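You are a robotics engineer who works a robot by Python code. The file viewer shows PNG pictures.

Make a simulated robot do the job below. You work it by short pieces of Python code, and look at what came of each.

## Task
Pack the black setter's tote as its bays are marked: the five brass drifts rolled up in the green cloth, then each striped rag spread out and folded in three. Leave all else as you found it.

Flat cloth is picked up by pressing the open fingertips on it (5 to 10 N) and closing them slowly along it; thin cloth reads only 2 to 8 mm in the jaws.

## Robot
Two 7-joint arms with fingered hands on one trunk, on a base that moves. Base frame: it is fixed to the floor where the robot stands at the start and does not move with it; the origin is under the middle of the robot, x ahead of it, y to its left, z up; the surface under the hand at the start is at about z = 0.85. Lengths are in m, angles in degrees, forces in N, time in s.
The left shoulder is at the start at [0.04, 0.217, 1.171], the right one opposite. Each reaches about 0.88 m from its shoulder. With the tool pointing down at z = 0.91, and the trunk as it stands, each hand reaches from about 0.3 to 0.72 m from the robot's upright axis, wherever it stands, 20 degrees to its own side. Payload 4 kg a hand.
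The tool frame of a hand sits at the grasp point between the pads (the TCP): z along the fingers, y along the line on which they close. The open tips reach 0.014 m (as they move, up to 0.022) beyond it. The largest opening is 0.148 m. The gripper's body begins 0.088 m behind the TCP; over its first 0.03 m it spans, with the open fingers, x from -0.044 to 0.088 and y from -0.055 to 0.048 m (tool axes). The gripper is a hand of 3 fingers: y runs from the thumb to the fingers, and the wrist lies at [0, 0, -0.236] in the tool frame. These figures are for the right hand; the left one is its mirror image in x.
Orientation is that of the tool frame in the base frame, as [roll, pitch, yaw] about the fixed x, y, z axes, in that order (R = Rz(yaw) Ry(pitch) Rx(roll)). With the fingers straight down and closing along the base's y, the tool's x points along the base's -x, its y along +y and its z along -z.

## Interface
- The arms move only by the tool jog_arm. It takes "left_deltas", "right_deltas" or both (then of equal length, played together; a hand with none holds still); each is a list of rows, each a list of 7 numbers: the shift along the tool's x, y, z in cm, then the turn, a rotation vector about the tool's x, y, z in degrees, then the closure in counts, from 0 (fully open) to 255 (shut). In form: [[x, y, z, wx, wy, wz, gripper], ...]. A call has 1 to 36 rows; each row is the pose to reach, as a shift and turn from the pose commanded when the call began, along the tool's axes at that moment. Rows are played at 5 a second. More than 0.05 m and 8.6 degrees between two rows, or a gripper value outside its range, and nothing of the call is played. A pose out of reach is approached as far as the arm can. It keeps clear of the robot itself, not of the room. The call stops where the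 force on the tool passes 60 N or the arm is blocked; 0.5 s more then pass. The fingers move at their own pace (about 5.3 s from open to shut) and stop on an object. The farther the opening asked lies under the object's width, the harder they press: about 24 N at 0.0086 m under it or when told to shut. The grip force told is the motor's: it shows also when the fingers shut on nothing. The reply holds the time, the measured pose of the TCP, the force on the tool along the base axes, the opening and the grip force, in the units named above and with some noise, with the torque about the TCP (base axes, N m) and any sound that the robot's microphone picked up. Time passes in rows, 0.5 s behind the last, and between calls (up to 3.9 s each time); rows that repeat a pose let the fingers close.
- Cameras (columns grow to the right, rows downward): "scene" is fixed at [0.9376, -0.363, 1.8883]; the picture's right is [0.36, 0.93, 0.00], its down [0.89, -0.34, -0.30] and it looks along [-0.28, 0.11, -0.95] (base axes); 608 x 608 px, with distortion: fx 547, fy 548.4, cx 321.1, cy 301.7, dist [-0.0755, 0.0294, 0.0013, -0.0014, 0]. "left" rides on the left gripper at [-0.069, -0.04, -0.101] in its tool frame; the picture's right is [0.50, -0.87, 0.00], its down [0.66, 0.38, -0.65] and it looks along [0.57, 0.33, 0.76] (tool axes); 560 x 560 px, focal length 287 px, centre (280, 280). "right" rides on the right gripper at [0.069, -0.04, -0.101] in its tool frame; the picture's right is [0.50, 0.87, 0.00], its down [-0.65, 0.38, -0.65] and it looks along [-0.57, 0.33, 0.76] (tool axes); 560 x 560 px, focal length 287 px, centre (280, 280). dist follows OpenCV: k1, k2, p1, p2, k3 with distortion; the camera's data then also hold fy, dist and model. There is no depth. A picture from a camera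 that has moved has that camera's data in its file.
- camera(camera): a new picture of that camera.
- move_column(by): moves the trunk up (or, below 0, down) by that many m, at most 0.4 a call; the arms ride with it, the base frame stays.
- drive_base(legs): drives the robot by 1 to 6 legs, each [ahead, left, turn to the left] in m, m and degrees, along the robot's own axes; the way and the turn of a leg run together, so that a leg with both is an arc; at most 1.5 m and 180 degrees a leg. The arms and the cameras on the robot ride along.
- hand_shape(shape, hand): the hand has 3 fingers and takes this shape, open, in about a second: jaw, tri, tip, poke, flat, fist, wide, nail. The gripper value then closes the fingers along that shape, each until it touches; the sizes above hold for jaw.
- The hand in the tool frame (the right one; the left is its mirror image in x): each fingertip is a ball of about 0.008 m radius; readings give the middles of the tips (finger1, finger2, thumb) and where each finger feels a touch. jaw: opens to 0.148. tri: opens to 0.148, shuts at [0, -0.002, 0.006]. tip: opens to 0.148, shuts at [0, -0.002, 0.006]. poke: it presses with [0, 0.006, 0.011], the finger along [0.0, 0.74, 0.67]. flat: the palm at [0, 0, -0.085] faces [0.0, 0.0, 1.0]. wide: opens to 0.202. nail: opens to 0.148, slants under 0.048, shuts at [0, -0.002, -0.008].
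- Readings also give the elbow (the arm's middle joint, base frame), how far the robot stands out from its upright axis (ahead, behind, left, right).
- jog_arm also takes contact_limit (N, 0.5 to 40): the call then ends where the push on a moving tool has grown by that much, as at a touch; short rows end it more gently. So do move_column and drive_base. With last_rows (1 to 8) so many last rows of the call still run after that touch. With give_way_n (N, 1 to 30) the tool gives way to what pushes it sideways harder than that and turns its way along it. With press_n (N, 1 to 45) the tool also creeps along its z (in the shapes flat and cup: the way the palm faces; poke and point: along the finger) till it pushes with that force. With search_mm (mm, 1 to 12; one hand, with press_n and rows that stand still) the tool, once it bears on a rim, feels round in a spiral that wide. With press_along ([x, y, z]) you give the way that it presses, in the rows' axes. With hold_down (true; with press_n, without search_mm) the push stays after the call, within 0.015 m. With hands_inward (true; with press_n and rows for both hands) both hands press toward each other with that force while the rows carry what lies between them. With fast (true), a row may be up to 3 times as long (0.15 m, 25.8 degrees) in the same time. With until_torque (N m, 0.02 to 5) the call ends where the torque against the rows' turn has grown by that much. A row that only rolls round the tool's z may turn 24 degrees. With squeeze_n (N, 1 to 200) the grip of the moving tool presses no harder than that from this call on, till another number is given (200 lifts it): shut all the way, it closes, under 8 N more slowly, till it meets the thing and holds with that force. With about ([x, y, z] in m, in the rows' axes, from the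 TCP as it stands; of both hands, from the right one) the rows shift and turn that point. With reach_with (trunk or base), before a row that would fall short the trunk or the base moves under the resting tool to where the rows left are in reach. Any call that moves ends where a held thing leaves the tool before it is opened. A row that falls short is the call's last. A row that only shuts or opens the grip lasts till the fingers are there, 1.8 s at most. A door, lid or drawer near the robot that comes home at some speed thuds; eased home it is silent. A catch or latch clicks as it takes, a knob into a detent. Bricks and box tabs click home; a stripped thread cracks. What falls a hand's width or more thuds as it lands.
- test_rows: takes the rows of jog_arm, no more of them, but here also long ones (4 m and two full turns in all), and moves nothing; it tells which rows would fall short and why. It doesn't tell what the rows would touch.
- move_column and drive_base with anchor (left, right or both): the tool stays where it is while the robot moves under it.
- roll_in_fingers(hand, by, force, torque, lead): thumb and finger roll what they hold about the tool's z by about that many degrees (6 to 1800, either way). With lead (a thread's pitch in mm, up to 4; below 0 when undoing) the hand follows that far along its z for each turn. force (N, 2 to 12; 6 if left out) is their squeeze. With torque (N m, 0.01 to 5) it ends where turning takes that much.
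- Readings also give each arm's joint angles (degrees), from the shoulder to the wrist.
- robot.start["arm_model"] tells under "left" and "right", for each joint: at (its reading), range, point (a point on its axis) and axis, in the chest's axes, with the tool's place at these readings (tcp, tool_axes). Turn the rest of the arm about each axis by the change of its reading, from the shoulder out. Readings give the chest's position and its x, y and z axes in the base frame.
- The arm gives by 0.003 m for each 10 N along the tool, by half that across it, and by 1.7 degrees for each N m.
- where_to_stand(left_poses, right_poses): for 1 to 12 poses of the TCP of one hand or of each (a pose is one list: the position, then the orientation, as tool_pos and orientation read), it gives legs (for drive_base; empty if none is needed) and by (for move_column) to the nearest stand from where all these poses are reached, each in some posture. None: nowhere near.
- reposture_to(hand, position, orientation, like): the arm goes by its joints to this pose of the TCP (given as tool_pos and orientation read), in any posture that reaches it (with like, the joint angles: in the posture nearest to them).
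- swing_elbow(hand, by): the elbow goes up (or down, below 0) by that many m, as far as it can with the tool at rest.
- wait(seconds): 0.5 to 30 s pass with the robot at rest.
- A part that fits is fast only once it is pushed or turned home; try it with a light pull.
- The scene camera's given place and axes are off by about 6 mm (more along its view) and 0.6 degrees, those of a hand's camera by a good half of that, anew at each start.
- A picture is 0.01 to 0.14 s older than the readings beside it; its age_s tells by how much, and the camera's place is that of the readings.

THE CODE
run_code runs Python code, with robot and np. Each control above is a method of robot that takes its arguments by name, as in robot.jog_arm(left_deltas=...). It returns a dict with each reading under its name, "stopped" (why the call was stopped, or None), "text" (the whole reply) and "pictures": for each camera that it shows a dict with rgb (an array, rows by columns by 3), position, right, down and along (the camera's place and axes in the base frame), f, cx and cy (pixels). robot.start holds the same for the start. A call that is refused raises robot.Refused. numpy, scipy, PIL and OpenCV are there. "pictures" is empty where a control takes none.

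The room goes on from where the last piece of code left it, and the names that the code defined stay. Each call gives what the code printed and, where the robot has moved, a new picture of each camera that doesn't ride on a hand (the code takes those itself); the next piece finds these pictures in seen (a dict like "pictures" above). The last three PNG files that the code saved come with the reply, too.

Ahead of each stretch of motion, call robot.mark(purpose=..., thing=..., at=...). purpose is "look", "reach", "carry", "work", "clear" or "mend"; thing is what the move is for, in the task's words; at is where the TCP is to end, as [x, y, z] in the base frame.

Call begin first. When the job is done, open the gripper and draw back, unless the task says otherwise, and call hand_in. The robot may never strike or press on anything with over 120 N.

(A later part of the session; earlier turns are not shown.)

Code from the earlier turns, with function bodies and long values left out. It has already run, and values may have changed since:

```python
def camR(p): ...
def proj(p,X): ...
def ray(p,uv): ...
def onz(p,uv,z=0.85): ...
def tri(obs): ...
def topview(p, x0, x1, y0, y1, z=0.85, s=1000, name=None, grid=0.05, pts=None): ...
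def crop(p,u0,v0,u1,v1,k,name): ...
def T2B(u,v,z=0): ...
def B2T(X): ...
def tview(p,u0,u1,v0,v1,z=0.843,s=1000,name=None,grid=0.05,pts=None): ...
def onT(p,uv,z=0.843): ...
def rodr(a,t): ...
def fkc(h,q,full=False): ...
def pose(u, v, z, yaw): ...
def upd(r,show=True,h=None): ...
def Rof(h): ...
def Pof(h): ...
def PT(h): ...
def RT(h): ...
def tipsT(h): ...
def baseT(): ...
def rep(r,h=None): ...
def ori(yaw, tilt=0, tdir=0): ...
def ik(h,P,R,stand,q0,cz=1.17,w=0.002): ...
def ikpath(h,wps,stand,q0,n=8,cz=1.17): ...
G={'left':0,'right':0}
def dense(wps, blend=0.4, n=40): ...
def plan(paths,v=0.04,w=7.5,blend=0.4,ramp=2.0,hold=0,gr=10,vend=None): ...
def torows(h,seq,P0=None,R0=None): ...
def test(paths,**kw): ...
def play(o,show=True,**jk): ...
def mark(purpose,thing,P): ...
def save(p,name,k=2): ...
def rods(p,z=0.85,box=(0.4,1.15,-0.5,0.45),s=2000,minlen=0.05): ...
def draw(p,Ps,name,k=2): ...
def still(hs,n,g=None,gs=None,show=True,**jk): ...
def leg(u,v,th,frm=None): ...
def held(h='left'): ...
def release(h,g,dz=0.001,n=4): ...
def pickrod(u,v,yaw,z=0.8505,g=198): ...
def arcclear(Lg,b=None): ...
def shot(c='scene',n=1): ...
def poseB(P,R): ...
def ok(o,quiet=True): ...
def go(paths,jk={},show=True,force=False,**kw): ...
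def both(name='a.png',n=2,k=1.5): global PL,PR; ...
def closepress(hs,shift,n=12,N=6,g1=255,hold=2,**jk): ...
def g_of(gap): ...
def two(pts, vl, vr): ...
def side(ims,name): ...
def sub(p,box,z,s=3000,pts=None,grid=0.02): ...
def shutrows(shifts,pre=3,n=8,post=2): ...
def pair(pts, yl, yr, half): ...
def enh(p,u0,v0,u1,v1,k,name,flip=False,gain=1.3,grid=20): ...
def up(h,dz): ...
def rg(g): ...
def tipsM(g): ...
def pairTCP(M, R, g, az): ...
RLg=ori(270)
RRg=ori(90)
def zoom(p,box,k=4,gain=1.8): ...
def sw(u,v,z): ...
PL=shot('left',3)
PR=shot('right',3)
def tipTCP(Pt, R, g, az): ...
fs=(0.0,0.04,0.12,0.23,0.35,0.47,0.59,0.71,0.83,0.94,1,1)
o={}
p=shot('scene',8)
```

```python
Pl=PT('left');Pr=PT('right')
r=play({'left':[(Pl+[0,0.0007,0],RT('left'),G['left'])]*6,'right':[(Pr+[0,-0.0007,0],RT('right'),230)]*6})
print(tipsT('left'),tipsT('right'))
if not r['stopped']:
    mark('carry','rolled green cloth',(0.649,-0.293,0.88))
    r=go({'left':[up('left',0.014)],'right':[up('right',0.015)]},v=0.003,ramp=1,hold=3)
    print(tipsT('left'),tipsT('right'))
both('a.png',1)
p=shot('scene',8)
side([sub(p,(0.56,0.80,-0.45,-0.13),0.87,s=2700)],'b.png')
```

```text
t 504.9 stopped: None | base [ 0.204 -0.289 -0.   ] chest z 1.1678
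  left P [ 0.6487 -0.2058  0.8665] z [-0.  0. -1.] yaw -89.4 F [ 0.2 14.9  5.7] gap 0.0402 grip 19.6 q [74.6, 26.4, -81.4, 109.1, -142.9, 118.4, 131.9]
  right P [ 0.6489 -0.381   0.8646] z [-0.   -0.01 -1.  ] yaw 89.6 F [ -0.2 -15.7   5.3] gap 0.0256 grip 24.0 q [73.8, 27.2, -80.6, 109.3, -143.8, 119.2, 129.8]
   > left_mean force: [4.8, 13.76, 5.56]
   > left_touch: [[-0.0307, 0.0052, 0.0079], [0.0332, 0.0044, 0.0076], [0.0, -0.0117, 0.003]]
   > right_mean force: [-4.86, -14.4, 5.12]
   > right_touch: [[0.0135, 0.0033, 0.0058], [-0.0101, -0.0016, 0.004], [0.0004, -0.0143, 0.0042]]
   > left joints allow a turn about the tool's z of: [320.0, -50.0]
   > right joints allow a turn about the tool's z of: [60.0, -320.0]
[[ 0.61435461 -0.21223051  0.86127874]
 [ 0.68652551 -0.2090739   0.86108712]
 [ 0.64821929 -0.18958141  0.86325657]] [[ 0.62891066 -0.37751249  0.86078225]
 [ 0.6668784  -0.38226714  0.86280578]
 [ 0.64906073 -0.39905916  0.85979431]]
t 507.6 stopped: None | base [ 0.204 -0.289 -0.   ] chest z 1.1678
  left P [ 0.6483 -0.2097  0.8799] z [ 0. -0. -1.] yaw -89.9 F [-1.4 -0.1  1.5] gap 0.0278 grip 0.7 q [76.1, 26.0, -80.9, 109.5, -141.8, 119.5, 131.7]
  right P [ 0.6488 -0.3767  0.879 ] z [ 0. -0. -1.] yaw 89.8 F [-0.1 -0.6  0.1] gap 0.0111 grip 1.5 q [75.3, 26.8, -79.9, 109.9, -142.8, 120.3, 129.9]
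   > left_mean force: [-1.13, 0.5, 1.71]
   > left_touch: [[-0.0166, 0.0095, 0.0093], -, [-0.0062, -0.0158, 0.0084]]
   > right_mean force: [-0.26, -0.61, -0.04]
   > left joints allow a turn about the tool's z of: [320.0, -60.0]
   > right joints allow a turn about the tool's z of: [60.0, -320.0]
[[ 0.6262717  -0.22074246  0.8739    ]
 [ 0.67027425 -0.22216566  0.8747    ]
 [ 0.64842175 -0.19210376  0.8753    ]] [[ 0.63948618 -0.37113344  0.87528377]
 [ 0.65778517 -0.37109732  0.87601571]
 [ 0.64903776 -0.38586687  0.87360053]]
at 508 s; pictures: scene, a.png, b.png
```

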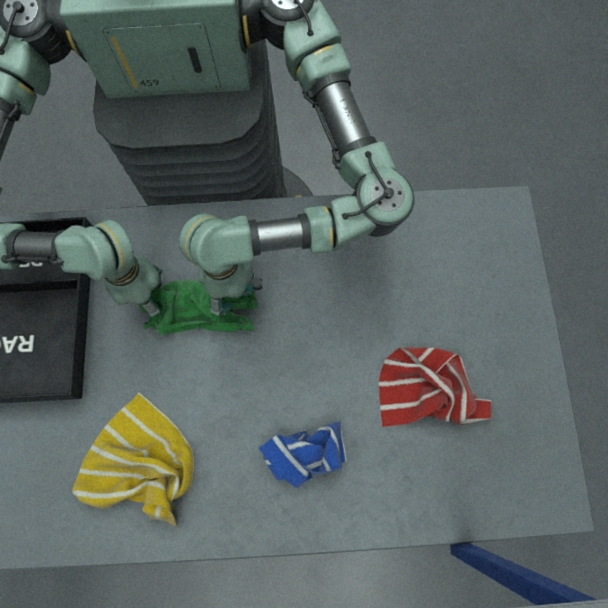

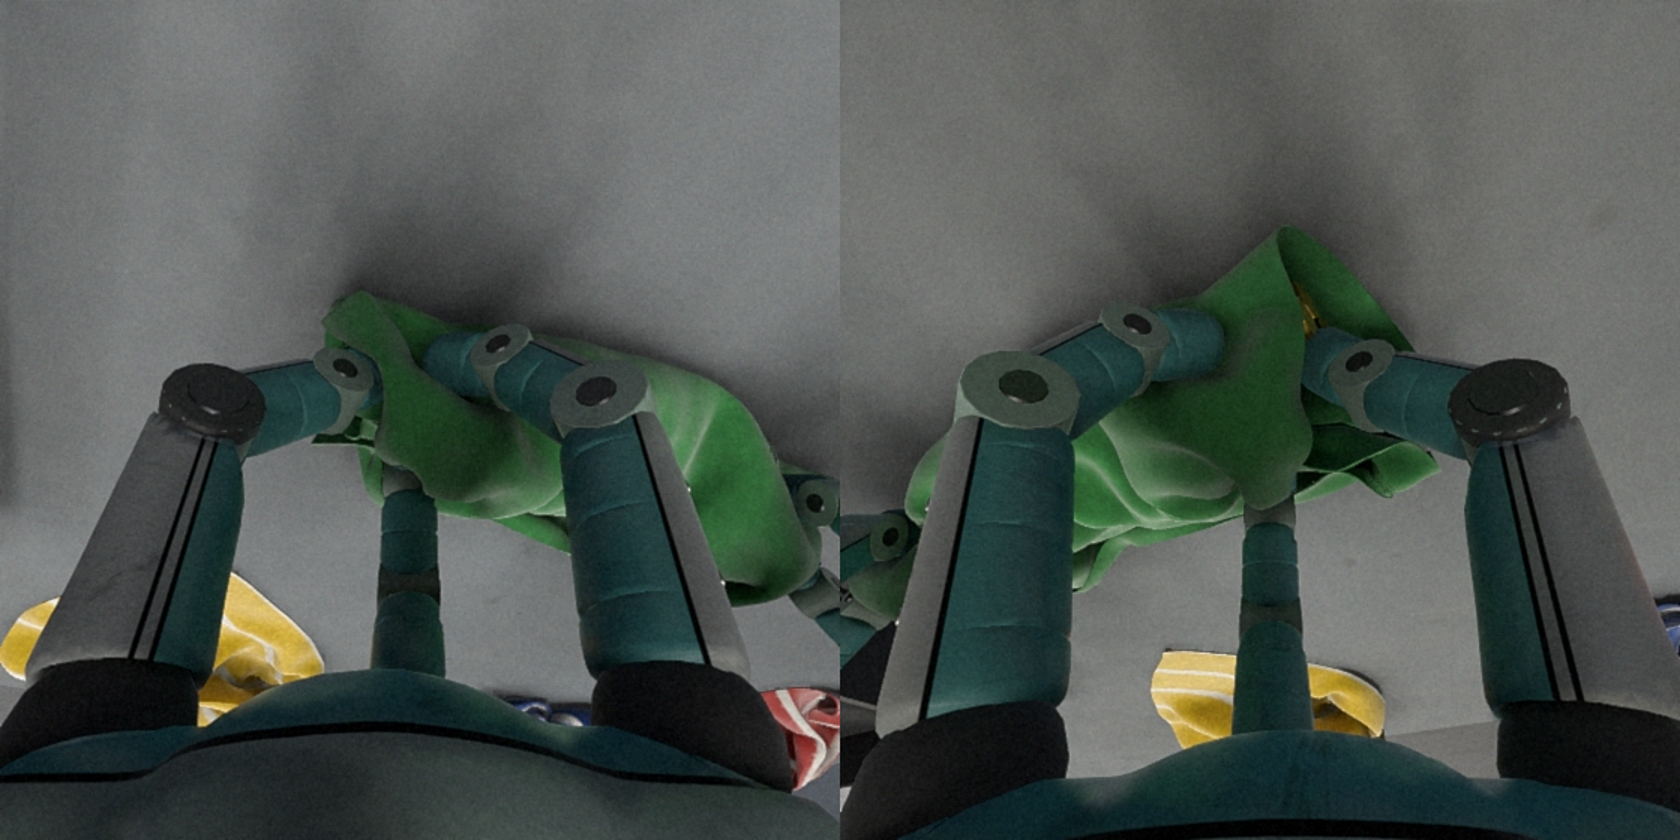

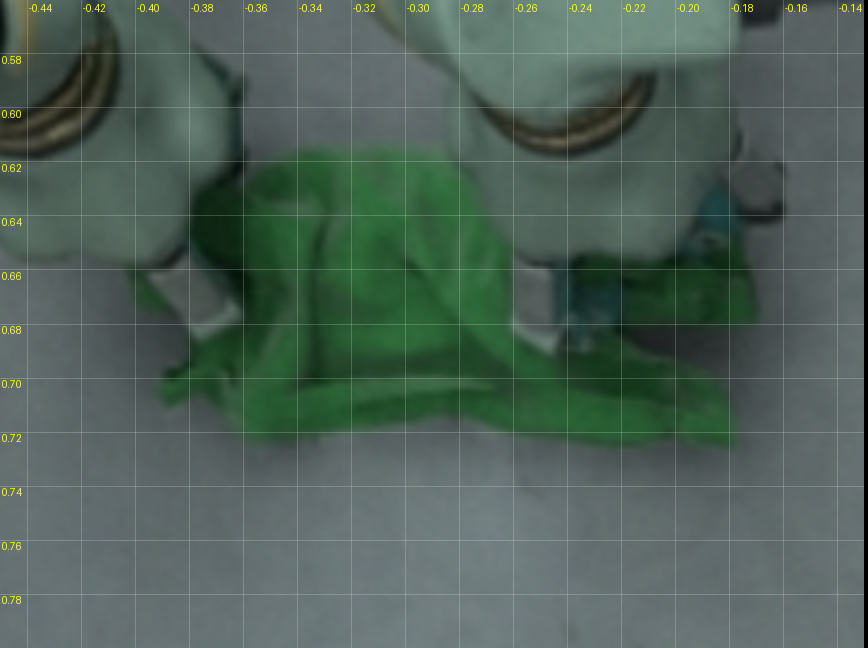

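```python
mark('mend','rolled green cloth',(0.65,-0.295,0.92))
Pl=PT('left');Pr=PT('right')
o={'left':[(Pl+[0,dv,dz],RLg,140) for dv,dz in ((0.001,0.001),(0.003,0.001),(0.006,0.002),(0.010,0.002),(0.015,0.003),(0.020,0.004),(0.026,0.006),(0.031,0.009))],
   'right':[(Pr+[0,-dv,dz],RRg,140) for dv,dz in ((0.001,0.001),(0.003,0.001),(0.006,0.002),(0.010,0.002),(0.015,0.003),(0.020,0.004),(0.026,0.006),(0.031,0.009))]}
r=play(o)
if not r['stopped']:
    go({'left':[((0.648,-0.172,0.915),ori(262),130),((0.640,-0.195,0.925),ori(180),105)],'right':[((0.648,-0.414,0.915),ori(98),130),((0.640,-0.392,0.925),ori(180),105)]},v=0.02,w=8,ramp=1,hold=2)
both('a.png',3)
p=shot('scene',8)
side([sub(p,(0.56,0.80,-0.45,-0.13),0.86,s=2700),sub(PL,(0.56,0.80,-0.31,-0.13),0.858,s=2700),sub(PR,(0.56,0.80,-0.46,-0.28),0.858,s=2700)],'b.png')
```

```text
t 510.1 stopped: None | base [ 0.204 -0.289 -0.   ] chest z 1.1678
  left P [ 0.6486 -0.1787  0.8881] z [ 0.  0. -1.] yaw -89.8 F [-0.1  0.3  0. ] gap 0.0657 grip 0.1 q [76.8, 30.8, -80.3, 111.9, -140.4, 119.5, 129.5]
  right P [ 0.6483 -0.4073  0.8874] z [ 0. -0. -1.] yaw 89.8 F [ 0.1 -0.3  0.2] gap 0.0666 grip 0.1 q [76.0, 31.6, -79.3, 112.2, -141.3, 120.3, 127.6]
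   > left joints allow a turn about the tool's z of: [320.0, -60.0]
   > right joints allow a turn about the tool's z of: [60.0, -320.0]
t 513.3 stopped: None | base [ 0.204 -0.289 -0.   ] chest z 1.1678
  left P [ 0.6402 -0.195   0.9253] z [ 0. -0. -1.] yaw 179.8 F [-0.4  0.1 -0.2] gap 0.0866 grip 0.1 q [91.1, 29.1, -92.4, 113.2, -123.9, 106.5, 50.3]
  right P [ 0.6402 -0.3924  0.9255] z [-0. -0. -1.] yaw -179.7 F [-0.2 -0.8 -0.2] gap 0.0857 grip 0.0 q [90.7, 30.2, -91.7, 113.4, -124.4, 107.4, 48.4]
   > left_mean force: [-0.15, 0.15, -0.18]
   > right_mean force: [-0.32, -0.67, -0.05]
   > left joints allow a turn about the tool's z of: [230.0, -150.0]
   > right joints allow a turn about the tool's z of: [150.0, -230.0]
at 513 s; pictures: scene, a.png, b.png
```

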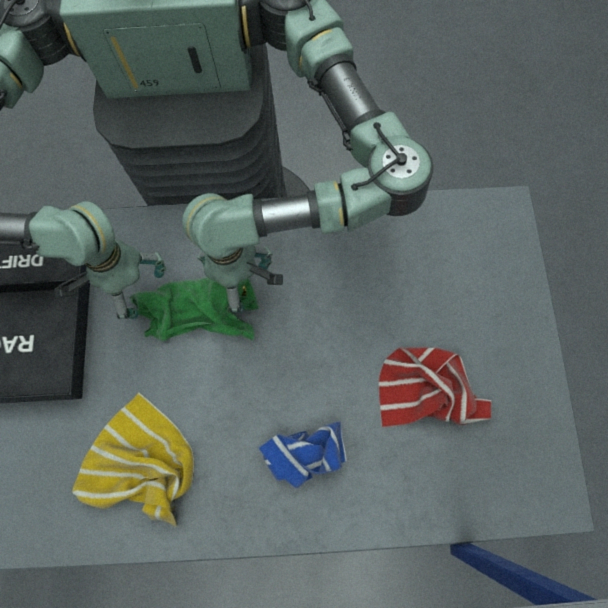

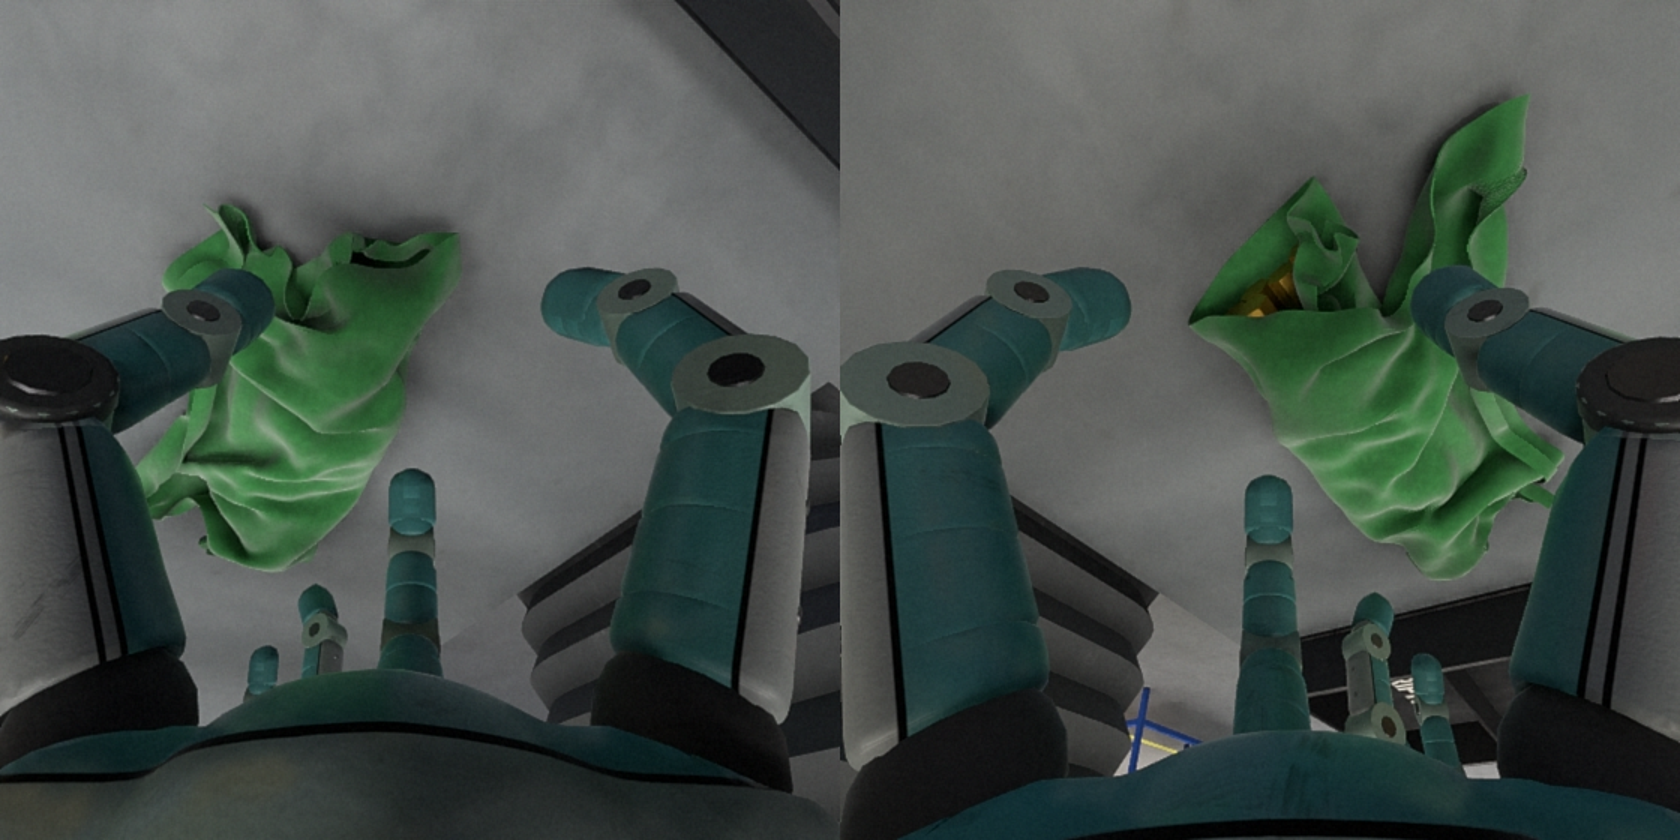

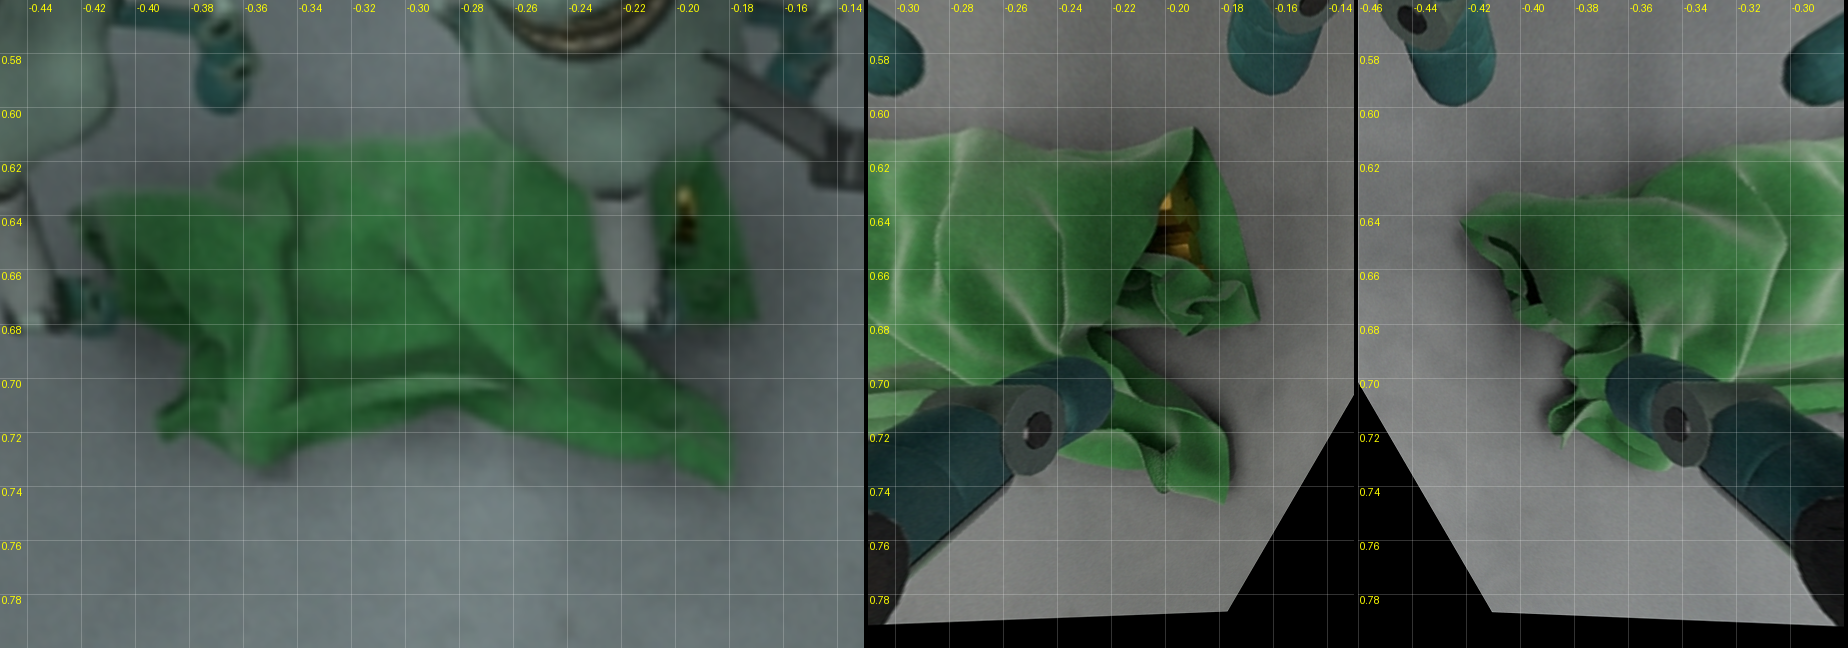

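```python
R18=ori(180);gs=72
mark('reach','rolled green cloth',(0.633,-0.288,0.865))
aL=tipTCP((0.693,-0.197,0.8595),R18,gs,0);aR=tipTCP((0.692,-0.397,0.8595),R18,gs,0)
r=go({'left':[(aL+[0,0,0.035],R18,gs),(aL,R18,gs)],'right':[(aR+[0,0,0.035],R18,gs),(aR,R18,gs)]},v=[0.02,0.01],ramp=1,jk=dict(contact_limit=6))
if not r['stopped']:
    o={'left':[],'right':[]}
    for f in (0,0.1,0.3,0.5,0.7,0.9,1,1):
        o['left'].append((tipTCP((0.693,-0.197-0.015*f,0.8583),R18,gs,0),R18,gs))
        o['right'].append((tipTCP((0.692+0.003*f,-0.397+0.031*f,0.8583),R18,gs,0),R18,gs))
    print(ok(o));r=play(o,press_n=4)
print(tipsT('left'),tipsT('right'))
both('a.png',3)
```

```text
t 516.3 stopped: None | base [ 0.204 -0.289 -0.   ] chest z 1.1678
  left P [ 0.6321 -0.1968  0.8655] z [-0. -0. -1.] yaw -179.7 F [-0.  -0.5  0.6] gap 0.1045 grip 0.2 q [84.4, 28.8, -95.2, 113.7, -129.6, 102.1, 54.3]
  right P [ 0.6312 -0.3971  0.8653] z [ 0. -0. -1.] yaw 179.8 F [-0.3 -0.4  0.4] gap 0.104 grip 0.1 q [84.0, 31.0, -94.7, 114.8, -130.5, 102.7, 52.4]
   > left joints allow a turn about the tool's z of: [240.0, -140.0]
   > right joints allow a turn about the tool's z of: [150.0, -240.0]
True
t 518.6 stopped: None | base [ 0.204 -0.289 -0.   ] chest z 1.1678
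  left P [ 0.6311 -0.2119  0.8648] z [-0. -0. -1.] yaw 179.8 F [-0.2  1.4  2.9] gap 0.1056 grip 0.1 q [84.3, 26.4, -95.1, 112.5, -129.6, 102.3, 54.8]
  right P [ 0.634  -0.3659  0.8639] z [-0.01  0.   -1.  ] yaw 179.8 F [ 0.5 -1.7  3.5] gap 0.1043 grip 0.0 q [83.5, 26.2, -94.2, 111.4, -130.1, 103.1, 53.5]
   > left_touch: [[-0.0551, 0.03, 0.0151], [0.057, 0.0302, 0.0146], -]
   > right_touch: [[0.0547, 0.0294, 0.0145], -, -]
   > left joints allow a turn about the tool's z of: [240.0, -140.0]
   > right joints allow a turn about the tool's z of: [140.0, -240.0]
[[ 0.60117562 -0.1585952   0.85871226]
 [ 0.60060491 -0.26499335  0.85909866]
 [ 0.69058743 -0.21270775  0.8586934 ]] [[ 0.60360119 -0.41769419  0.85822984]
 [ 0.60417257 -0.31329967  0.85959284]
 [ 0.69467401 -0.36670814  0.85727433]]
at 519 s; pictures: scene, a.png
```

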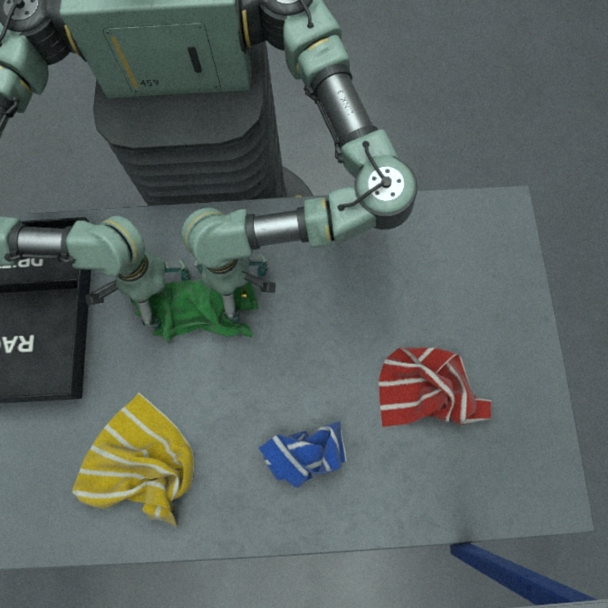

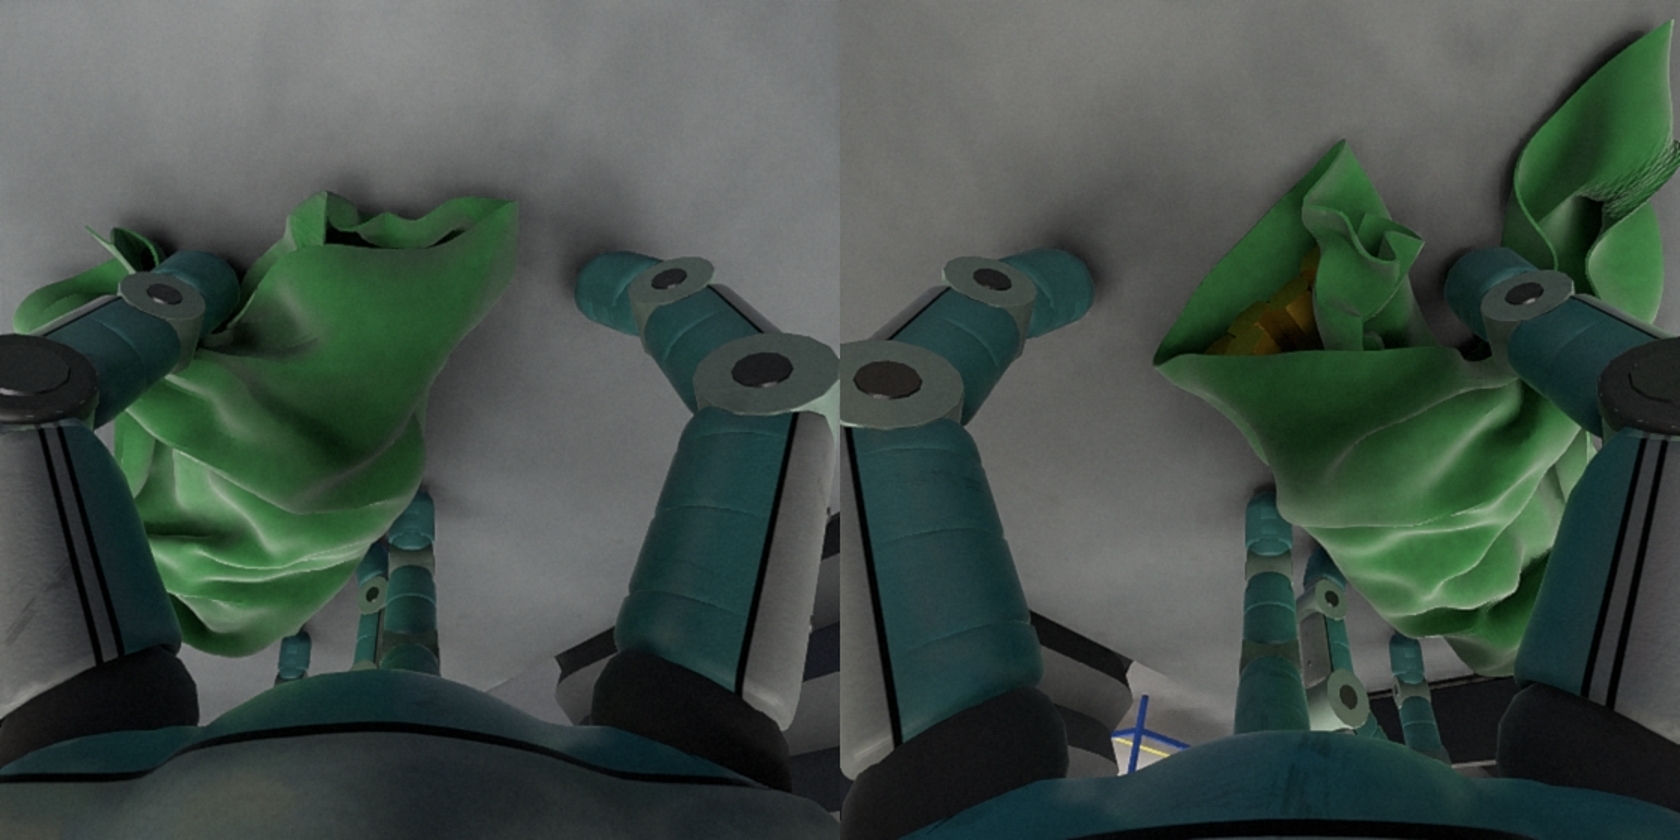

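```python
mark('work','rolled green cloth',(0.643,-0.289,0.865))
r=play(shutrows({'left':[0.011,0,0],'right':[0.011,0,0]},pre=1,n=14,post=8),press_n=8)
print(tipsT('left'),tipsT('right'))
both('a.png',1)
```

```text
t 526.3 stopped: None | base [ 0.204 -0.289 -0.   ] chest z 1.1679
  left P [ 0.6411 -0.2129  0.864 ] z [ 0.01 -0.   -1.  ] yaw 179.6 F [-3.6  0.8  8.1] gap 0.0464 grip 23.9 q [84.3, 26.1, -95.3, 110.5, -129.9, 101.6, 53.4]
  right P [ 0.6441 -0.3663  0.8653] z [-0.  0. -1.] yaw 179.8 F [-2.2 -3.5  9.4] gap 0.0423 grip 24.1 q [83.8, 25.7, -94.2, 108.8, -129.5, 102.7, 51.5]
   > left_mean force: [-4.43, 1.98, 8.03]
   > left_touch: [[-0.0088, 0.0104, 0.0025], [0.0101, 0.0172, 0.0026], [0.0008, -0.0332, 0.0089]]
   > right_mean force: [-2.37, -1.87, 8.05]
   > right_touch: [[0.0093, 0.0074, 0.008], [-0.0027, 0.0094, 0.0066], [0.0009, -0.0283, 0.005]]
   > left joints allow a turn about the tool's z of: [240.0, -140.0]
   > right joints allow a turn about the tool's z of: [140.0, -230.0]
[[ 0.62878308 -0.20103591  0.86302798]
 [ 0.61754453 -0.22446171  0.86093353]
 [ 0.67744906 -0.2130824   0.85934369]] [[ 0.63166558 -0.37754496  0.86540384]
 [ 0.6305176  -0.36314271  0.86595829]
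 [ 0.6784902  -0.36609248  0.86088102]]
at 527 s; pictures: scene, a.png
```

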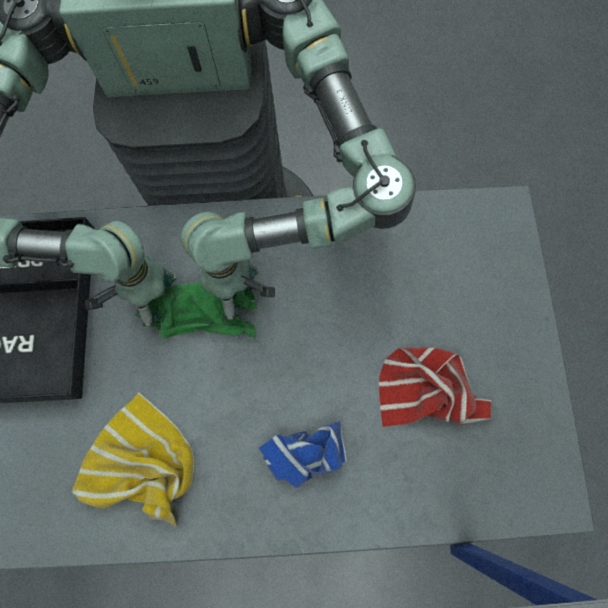

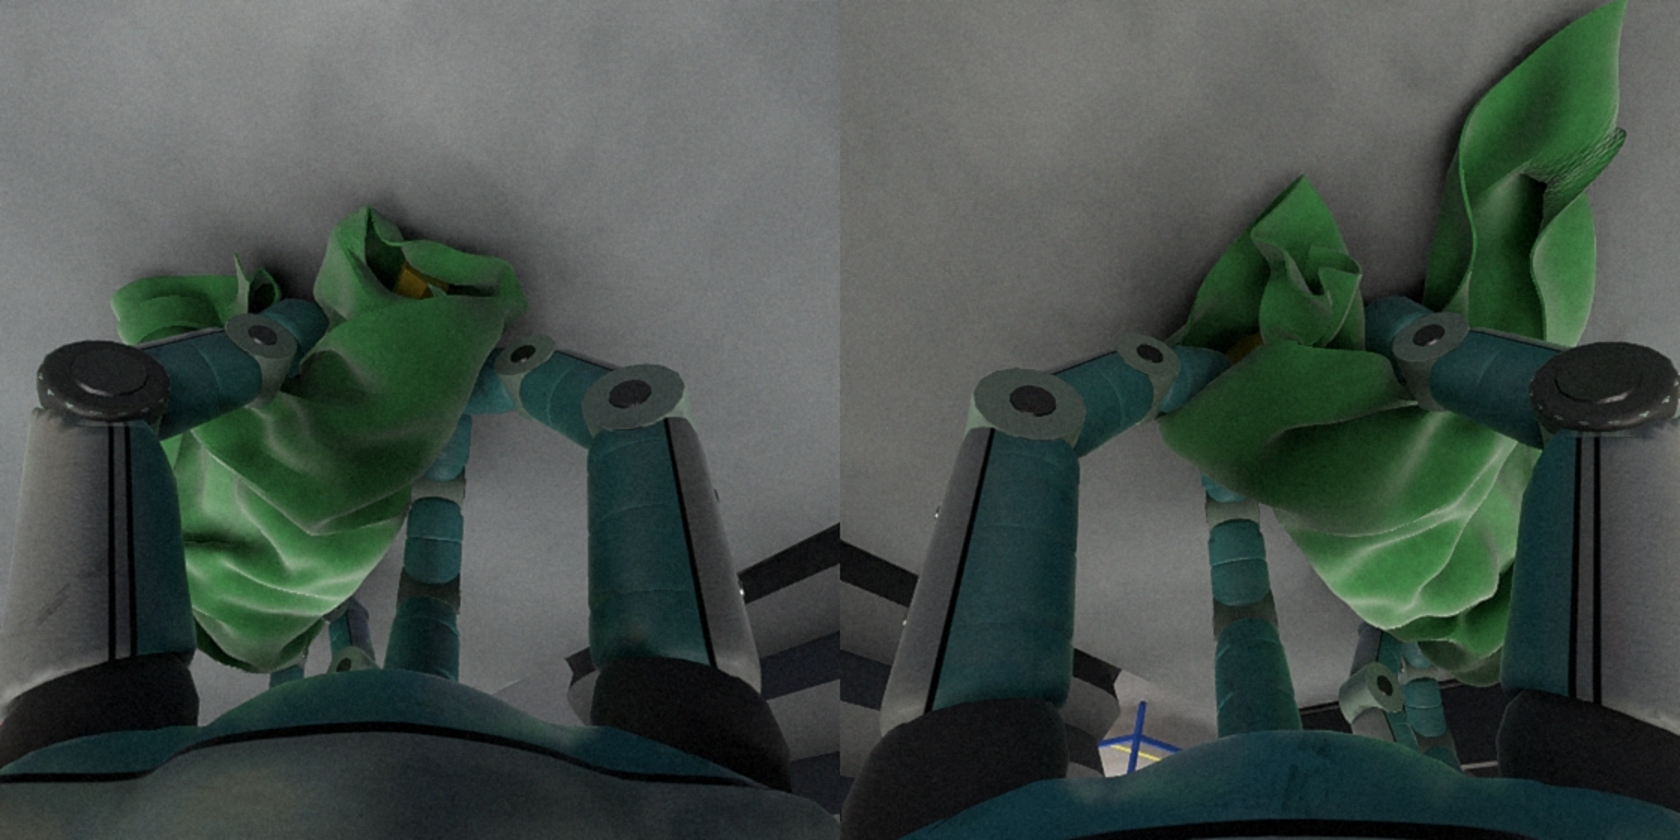

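```python
mark('carry','rolled green cloth',(0.643,-0.289,0.89))
for dz in (0.012,0.013):
    r=go({'left':[up('left',dz)],'right':[up('right',dz)]},v=0.003,ramp=1,hold=3)
    print(tipsT('left'),tipsT('right'))
    if r['stopped']: break
both('a.png',1)
```

```text
t 529.6 stopped: None | base [ 0.204 -0.289 -0.   ] chest z 1.1678
  left P [ 0.6426 -0.2127  0.8801] z [ 0.01 -0.   -1.  ] yaw 179.8 F [-0.9  2.2 16.1] gap 0.0354 grip 4.7 q [86.0, 26.2, -94.4, 110.5, -128.2, 102.9, 52.7]
  right P [ 0.6443 -0.3655  0.877 ] z [ 0.    0.01 -1.  ] yaw 179.9 F [-1.2 -1.   8.3] gap 0.0247 grip 6.9 q [85.0, 25.9, -93.7, 109.6, -128.9, 103.5, 51.6]
   > left_mean force: [1.27, 0.75, 13.83]
   > left_touch: [-, [0.0054, 0.0152, 0.0108], [-0.0001, -0.026, 0.0093]]
   > right_mean force: [0.16, -1.13, 8.91]
   > left joints allow a turn about the tool's z of: [230.0, -140.0]
   > right joints allow a turn about the tool's z of: [150.0, -230.0]
[[ 0.63505312 -0.19714086  0.87729292]
 [ 0.62297077 -0.21859513  0.87838416]
 [ 0.67082127 -0.21307706  0.87409811]] [[ 0.63505905 -0.37897071  0.87449725]
 [ 0.63718731 -0.36277466  0.8745894 ]
 [ 0.66409044 -0.36491161  0.87267234]]
t 532.4 stopped: None | base [ 0.204 -0.289 -0.   ] chest z 1.1678
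  left P [ 0.6429 -0.213   0.8871] z [ 0. -0. -1.] yaw 179.9 F [ 1.4 -0.5  4.1] gap 0.0211 grip 13.7 q [86.9, 26.2, -94.1, 110.9, -127.4, 103.6, 52.7]
  right P [ 0.6454 -0.3658  0.8867] z [ 0.    0.01 -1.  ] yaw 179.9 F [ 1.1 -0.2  0. ] gap 0.0129 grip 16.1 q [86.2, 26.0, -93.2, 110.1, -128.0, 104.4, 51.4]
   > left_mean force: [0.62, -0.69, 3.06]
   > left_touch: [-, [0.0063, 0.0011, 0.0116], [0.0047, -0.0195, 0.0129]]
   > right_mean force: [0.46, -0.45, -0.62]
   > left joints allow a turn about the tool's z of: [230.0, -150.0]
   > right joints allow a turn about the tool's z of: [150.0, -230.0]
[[ 0.64020849 -0.20477627  0.88558098]
 [ 0.63728615 -0.21917397  0.88400106]
 [ 0.66099934 -0.21301773  0.8826316 ]] [[ 0.64209447 -0.37395445  0.88495709]
 [ 0.64351264 -0.36354501  0.88271157]
 [ 0.65780878 -0.36576994  0.88270005]]
at 533 s; pictures: scene, a.png
```

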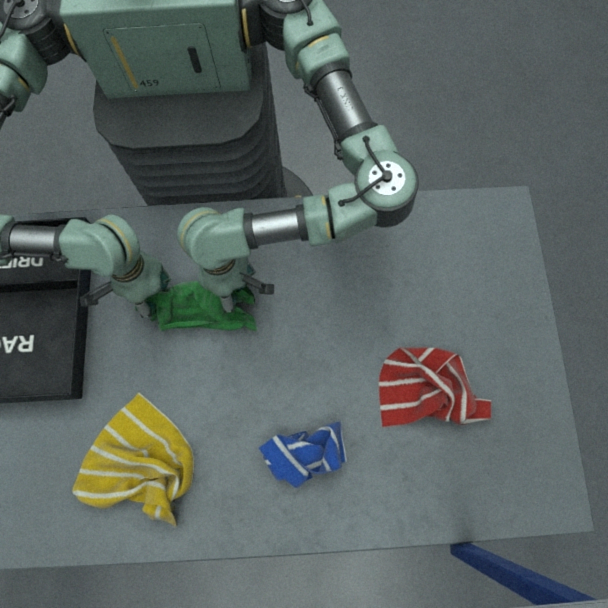

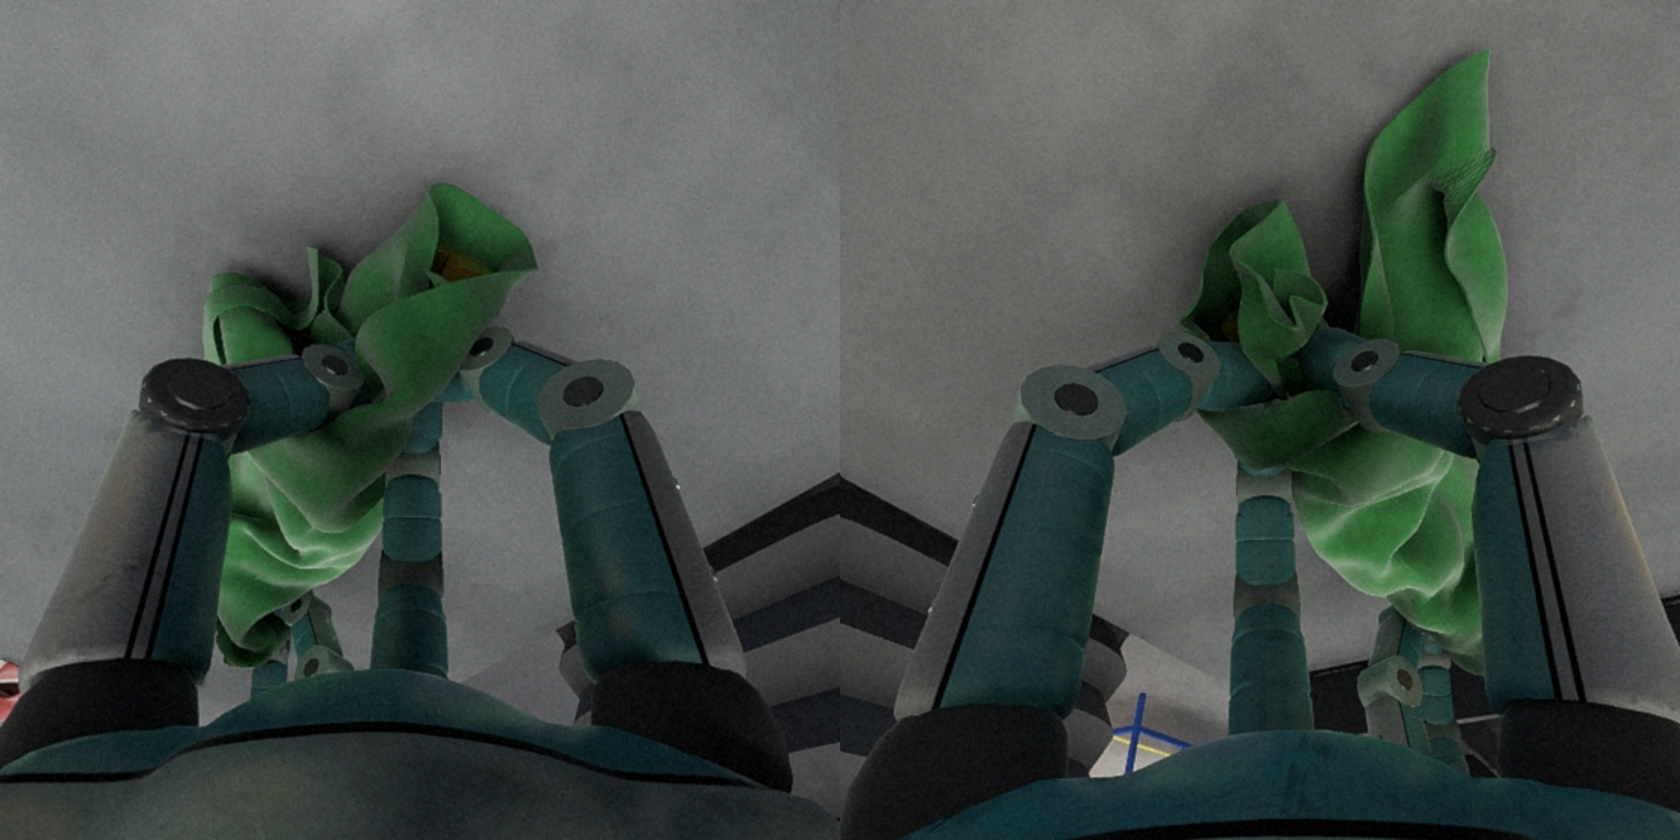

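```python
r=go({'left':[up('left',0.010)],'right':[up('right',0.009)]},v=0.0025,ramp=1,hold=4)
print(tipsT('left'),tipsT('right'))
both('a.png',3)
```

```text
t 534.8 stopped: None | base [ 0.204 -0.289 -0.   ] chest z 1.1678
  left P [ 0.6429 -0.2121  0.8943] z [-0. -0. -1.] yaw 179.8 F [ 0.1 -0.5 -3.4] gap 0.0144 grip 23.9 q [87.7, 26.3, -93.7, 111.1, -126.6, 104.2, 52.3]
  right P [ 0.6451 -0.3659  0.8943] z [ 0.    0.01 -1.  ] yaw 179.9 F [ 0.6 -0.5 -2.7] gap 0.0111 grip 23.8 q [87.0, 26.1, -92.8, 110.4, -127.3, 105.0, 51.3]
   > left_mean force: [-0.15, -0.55, -3.29]
   > right_mean force: [0.31, -0.45, -2.96]
   > left joints allow a turn about the tool's z of: [230.0, -150.0]
   > right joints allow a turn about the tool's z of: [150.0, -230.0]
[[ 0.64446824 -0.20223229  0.89318011]
 [ 0.63892918 -0.21321369  0.89280891]
 [ 0.65552659 -0.2124769   0.88977855]] [[ 0.64340886 -0.37384429  0.89185815]
 [ 0.64342668 -0.36363502  0.89011158]
 [ 0.65752386 -0.36526118  0.8904032 ]]
at 535 s; pictures: scene, a.png
```

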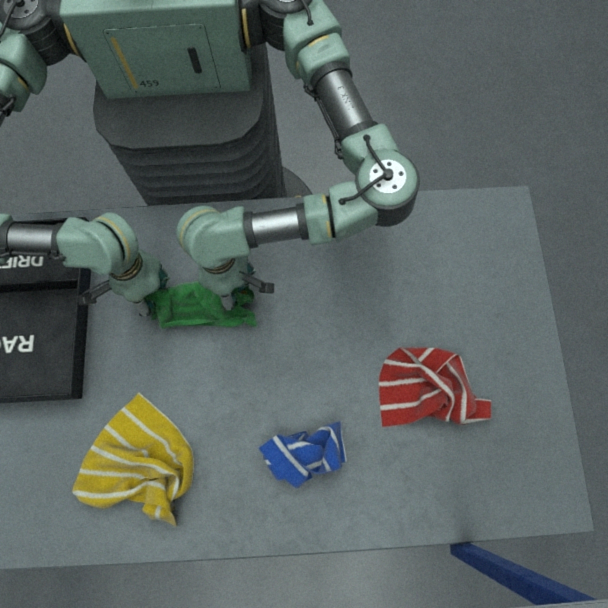

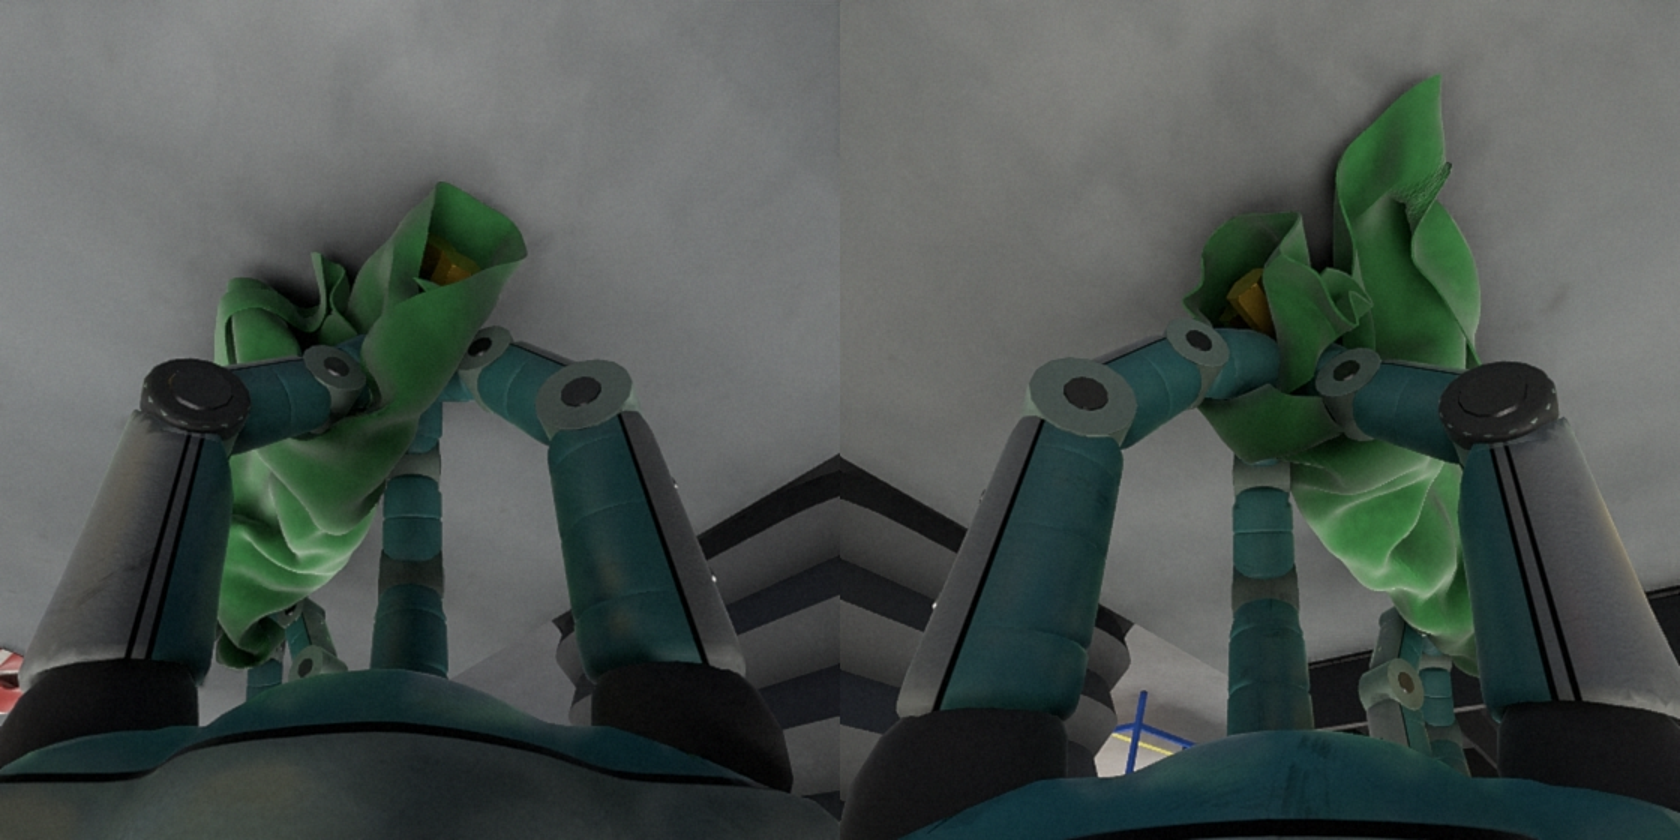

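```python
r=go({'left':[up('left',0.013)],'right':[up('right',0.013)]},v=0.003,ramp=1,hold=5)
print(tipsT('left'),tipsT('right'))
both('a.png',3)
```

```text
t 537.1 stopped: None | base [ 0.204 -0.289 -0.   ] chest z 1.1677
  left P [ 0.643  -0.212   0.9086] z [-0. -0. -1.] yaw 179.9 F [-0.2 -1.1 -4.4] gap 0.0137 grip 24.1 q [89.3, 26.4, -93.0, 111.3, -125.3, 105.3, 51.9]
  right P [ 0.6457 -0.3654  0.9086] z [-0.  0. -1.] yaw 179.9 F [-0.3 -0.1 -5.2] gap 0.0111 grip 24.1 q [88.6, 26.0, -92.1, 110.5, -126.0, 106.1, 50.8]
   > left_mean force: [-0.45, -0.5, -4.41]
   > right_mean force: [-0.15, 0.03, -4.95]
   > left joints allow a turn about the tool's z of: [230.0, -150.0]
   > right joints allow a turn about the tool's z of: [150.0, -230.0]
[[ 0.64541797 -0.20030687  0.9067754 ]
 [ 0.63769949 -0.21159216  0.90750856]
 [ 0.65559227 -0.21232937  0.90407855]] [[ 0.64398119 -0.37335093  0.90617506]
 [ 0.64399586 -0.36314472  0.90441068]
 [ 0.65809355 -0.36477028  0.90468048]]
at 537 s; pictures: scene, a.png
```

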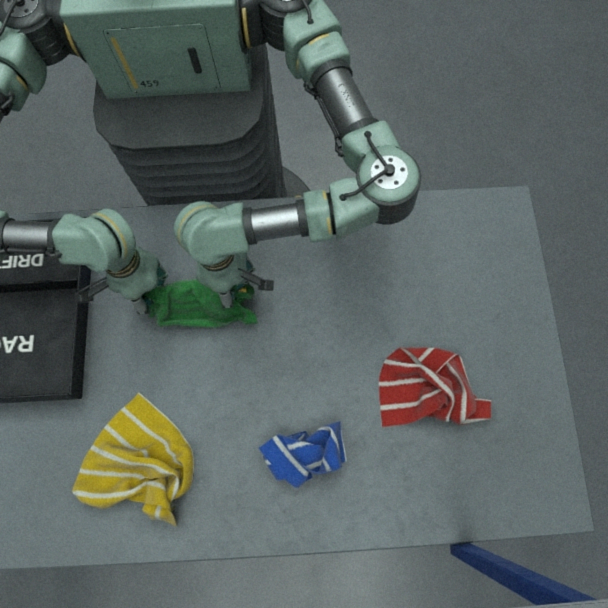

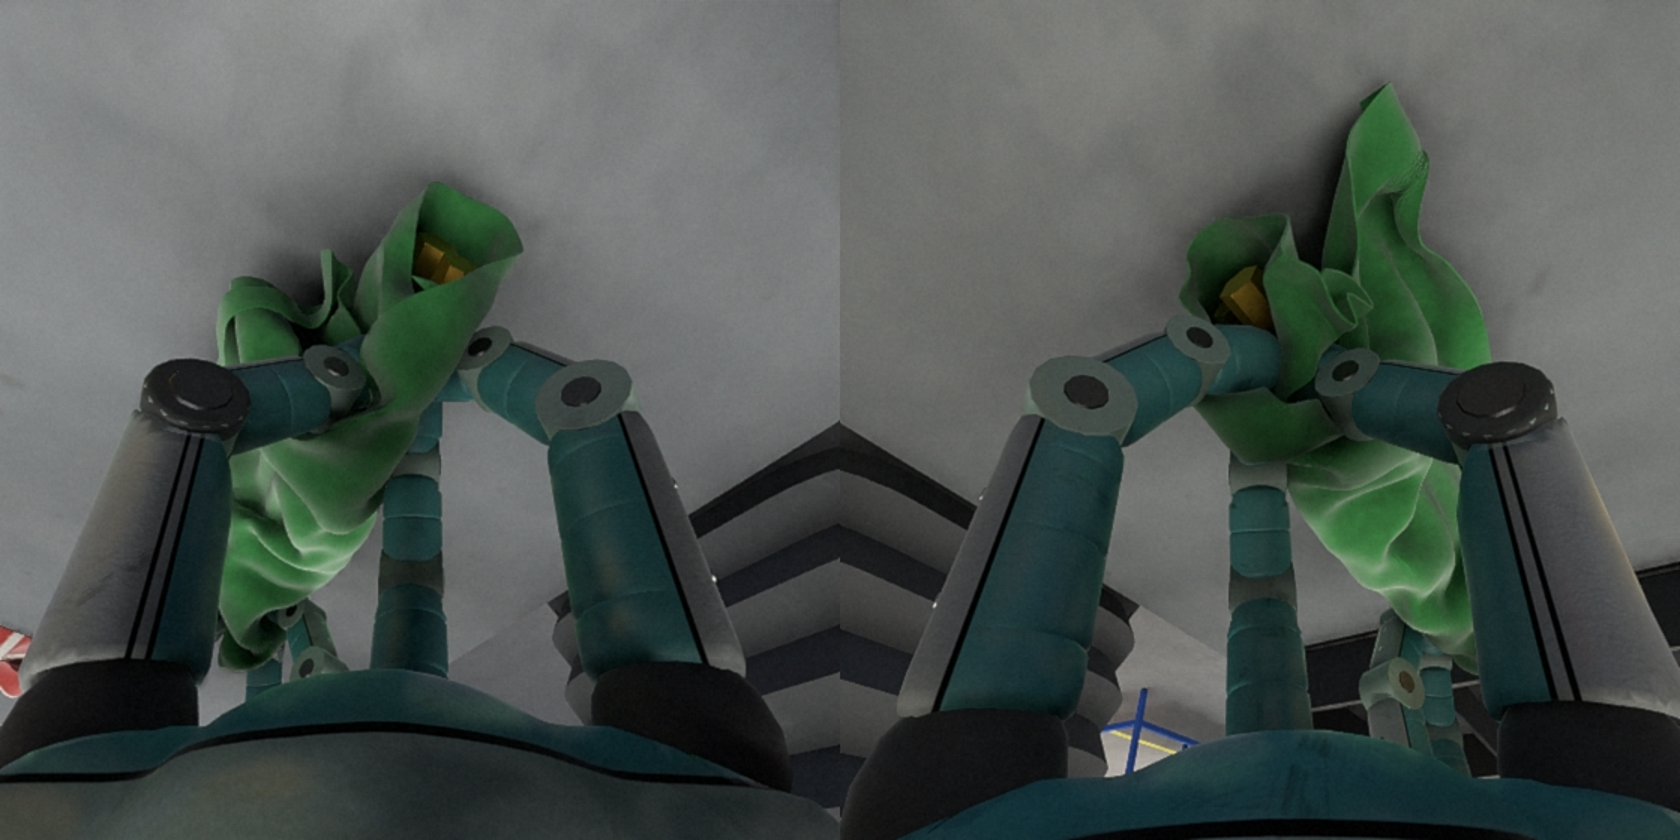

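```python
print(PT('left'),PT('right'),G,baseT())
both('b0.png',1)
p=shot('scene',1)
from PIL import Image
Image.fromarray(p['rgb']).resize((1216,1216),Image.LANCZOS).save('sc.png')
import inspect
```

```text
[ 0.6430007 -0.2119995  0.9086   ] [ 0.64569932 -0.36536233  0.9086    ] {'left': 255, 'right': 255} [ 2.03629726e-01 -2.89373901e-01 -3.55271368e-15]
at 537 s; pictures: b0.png, sc.png
```

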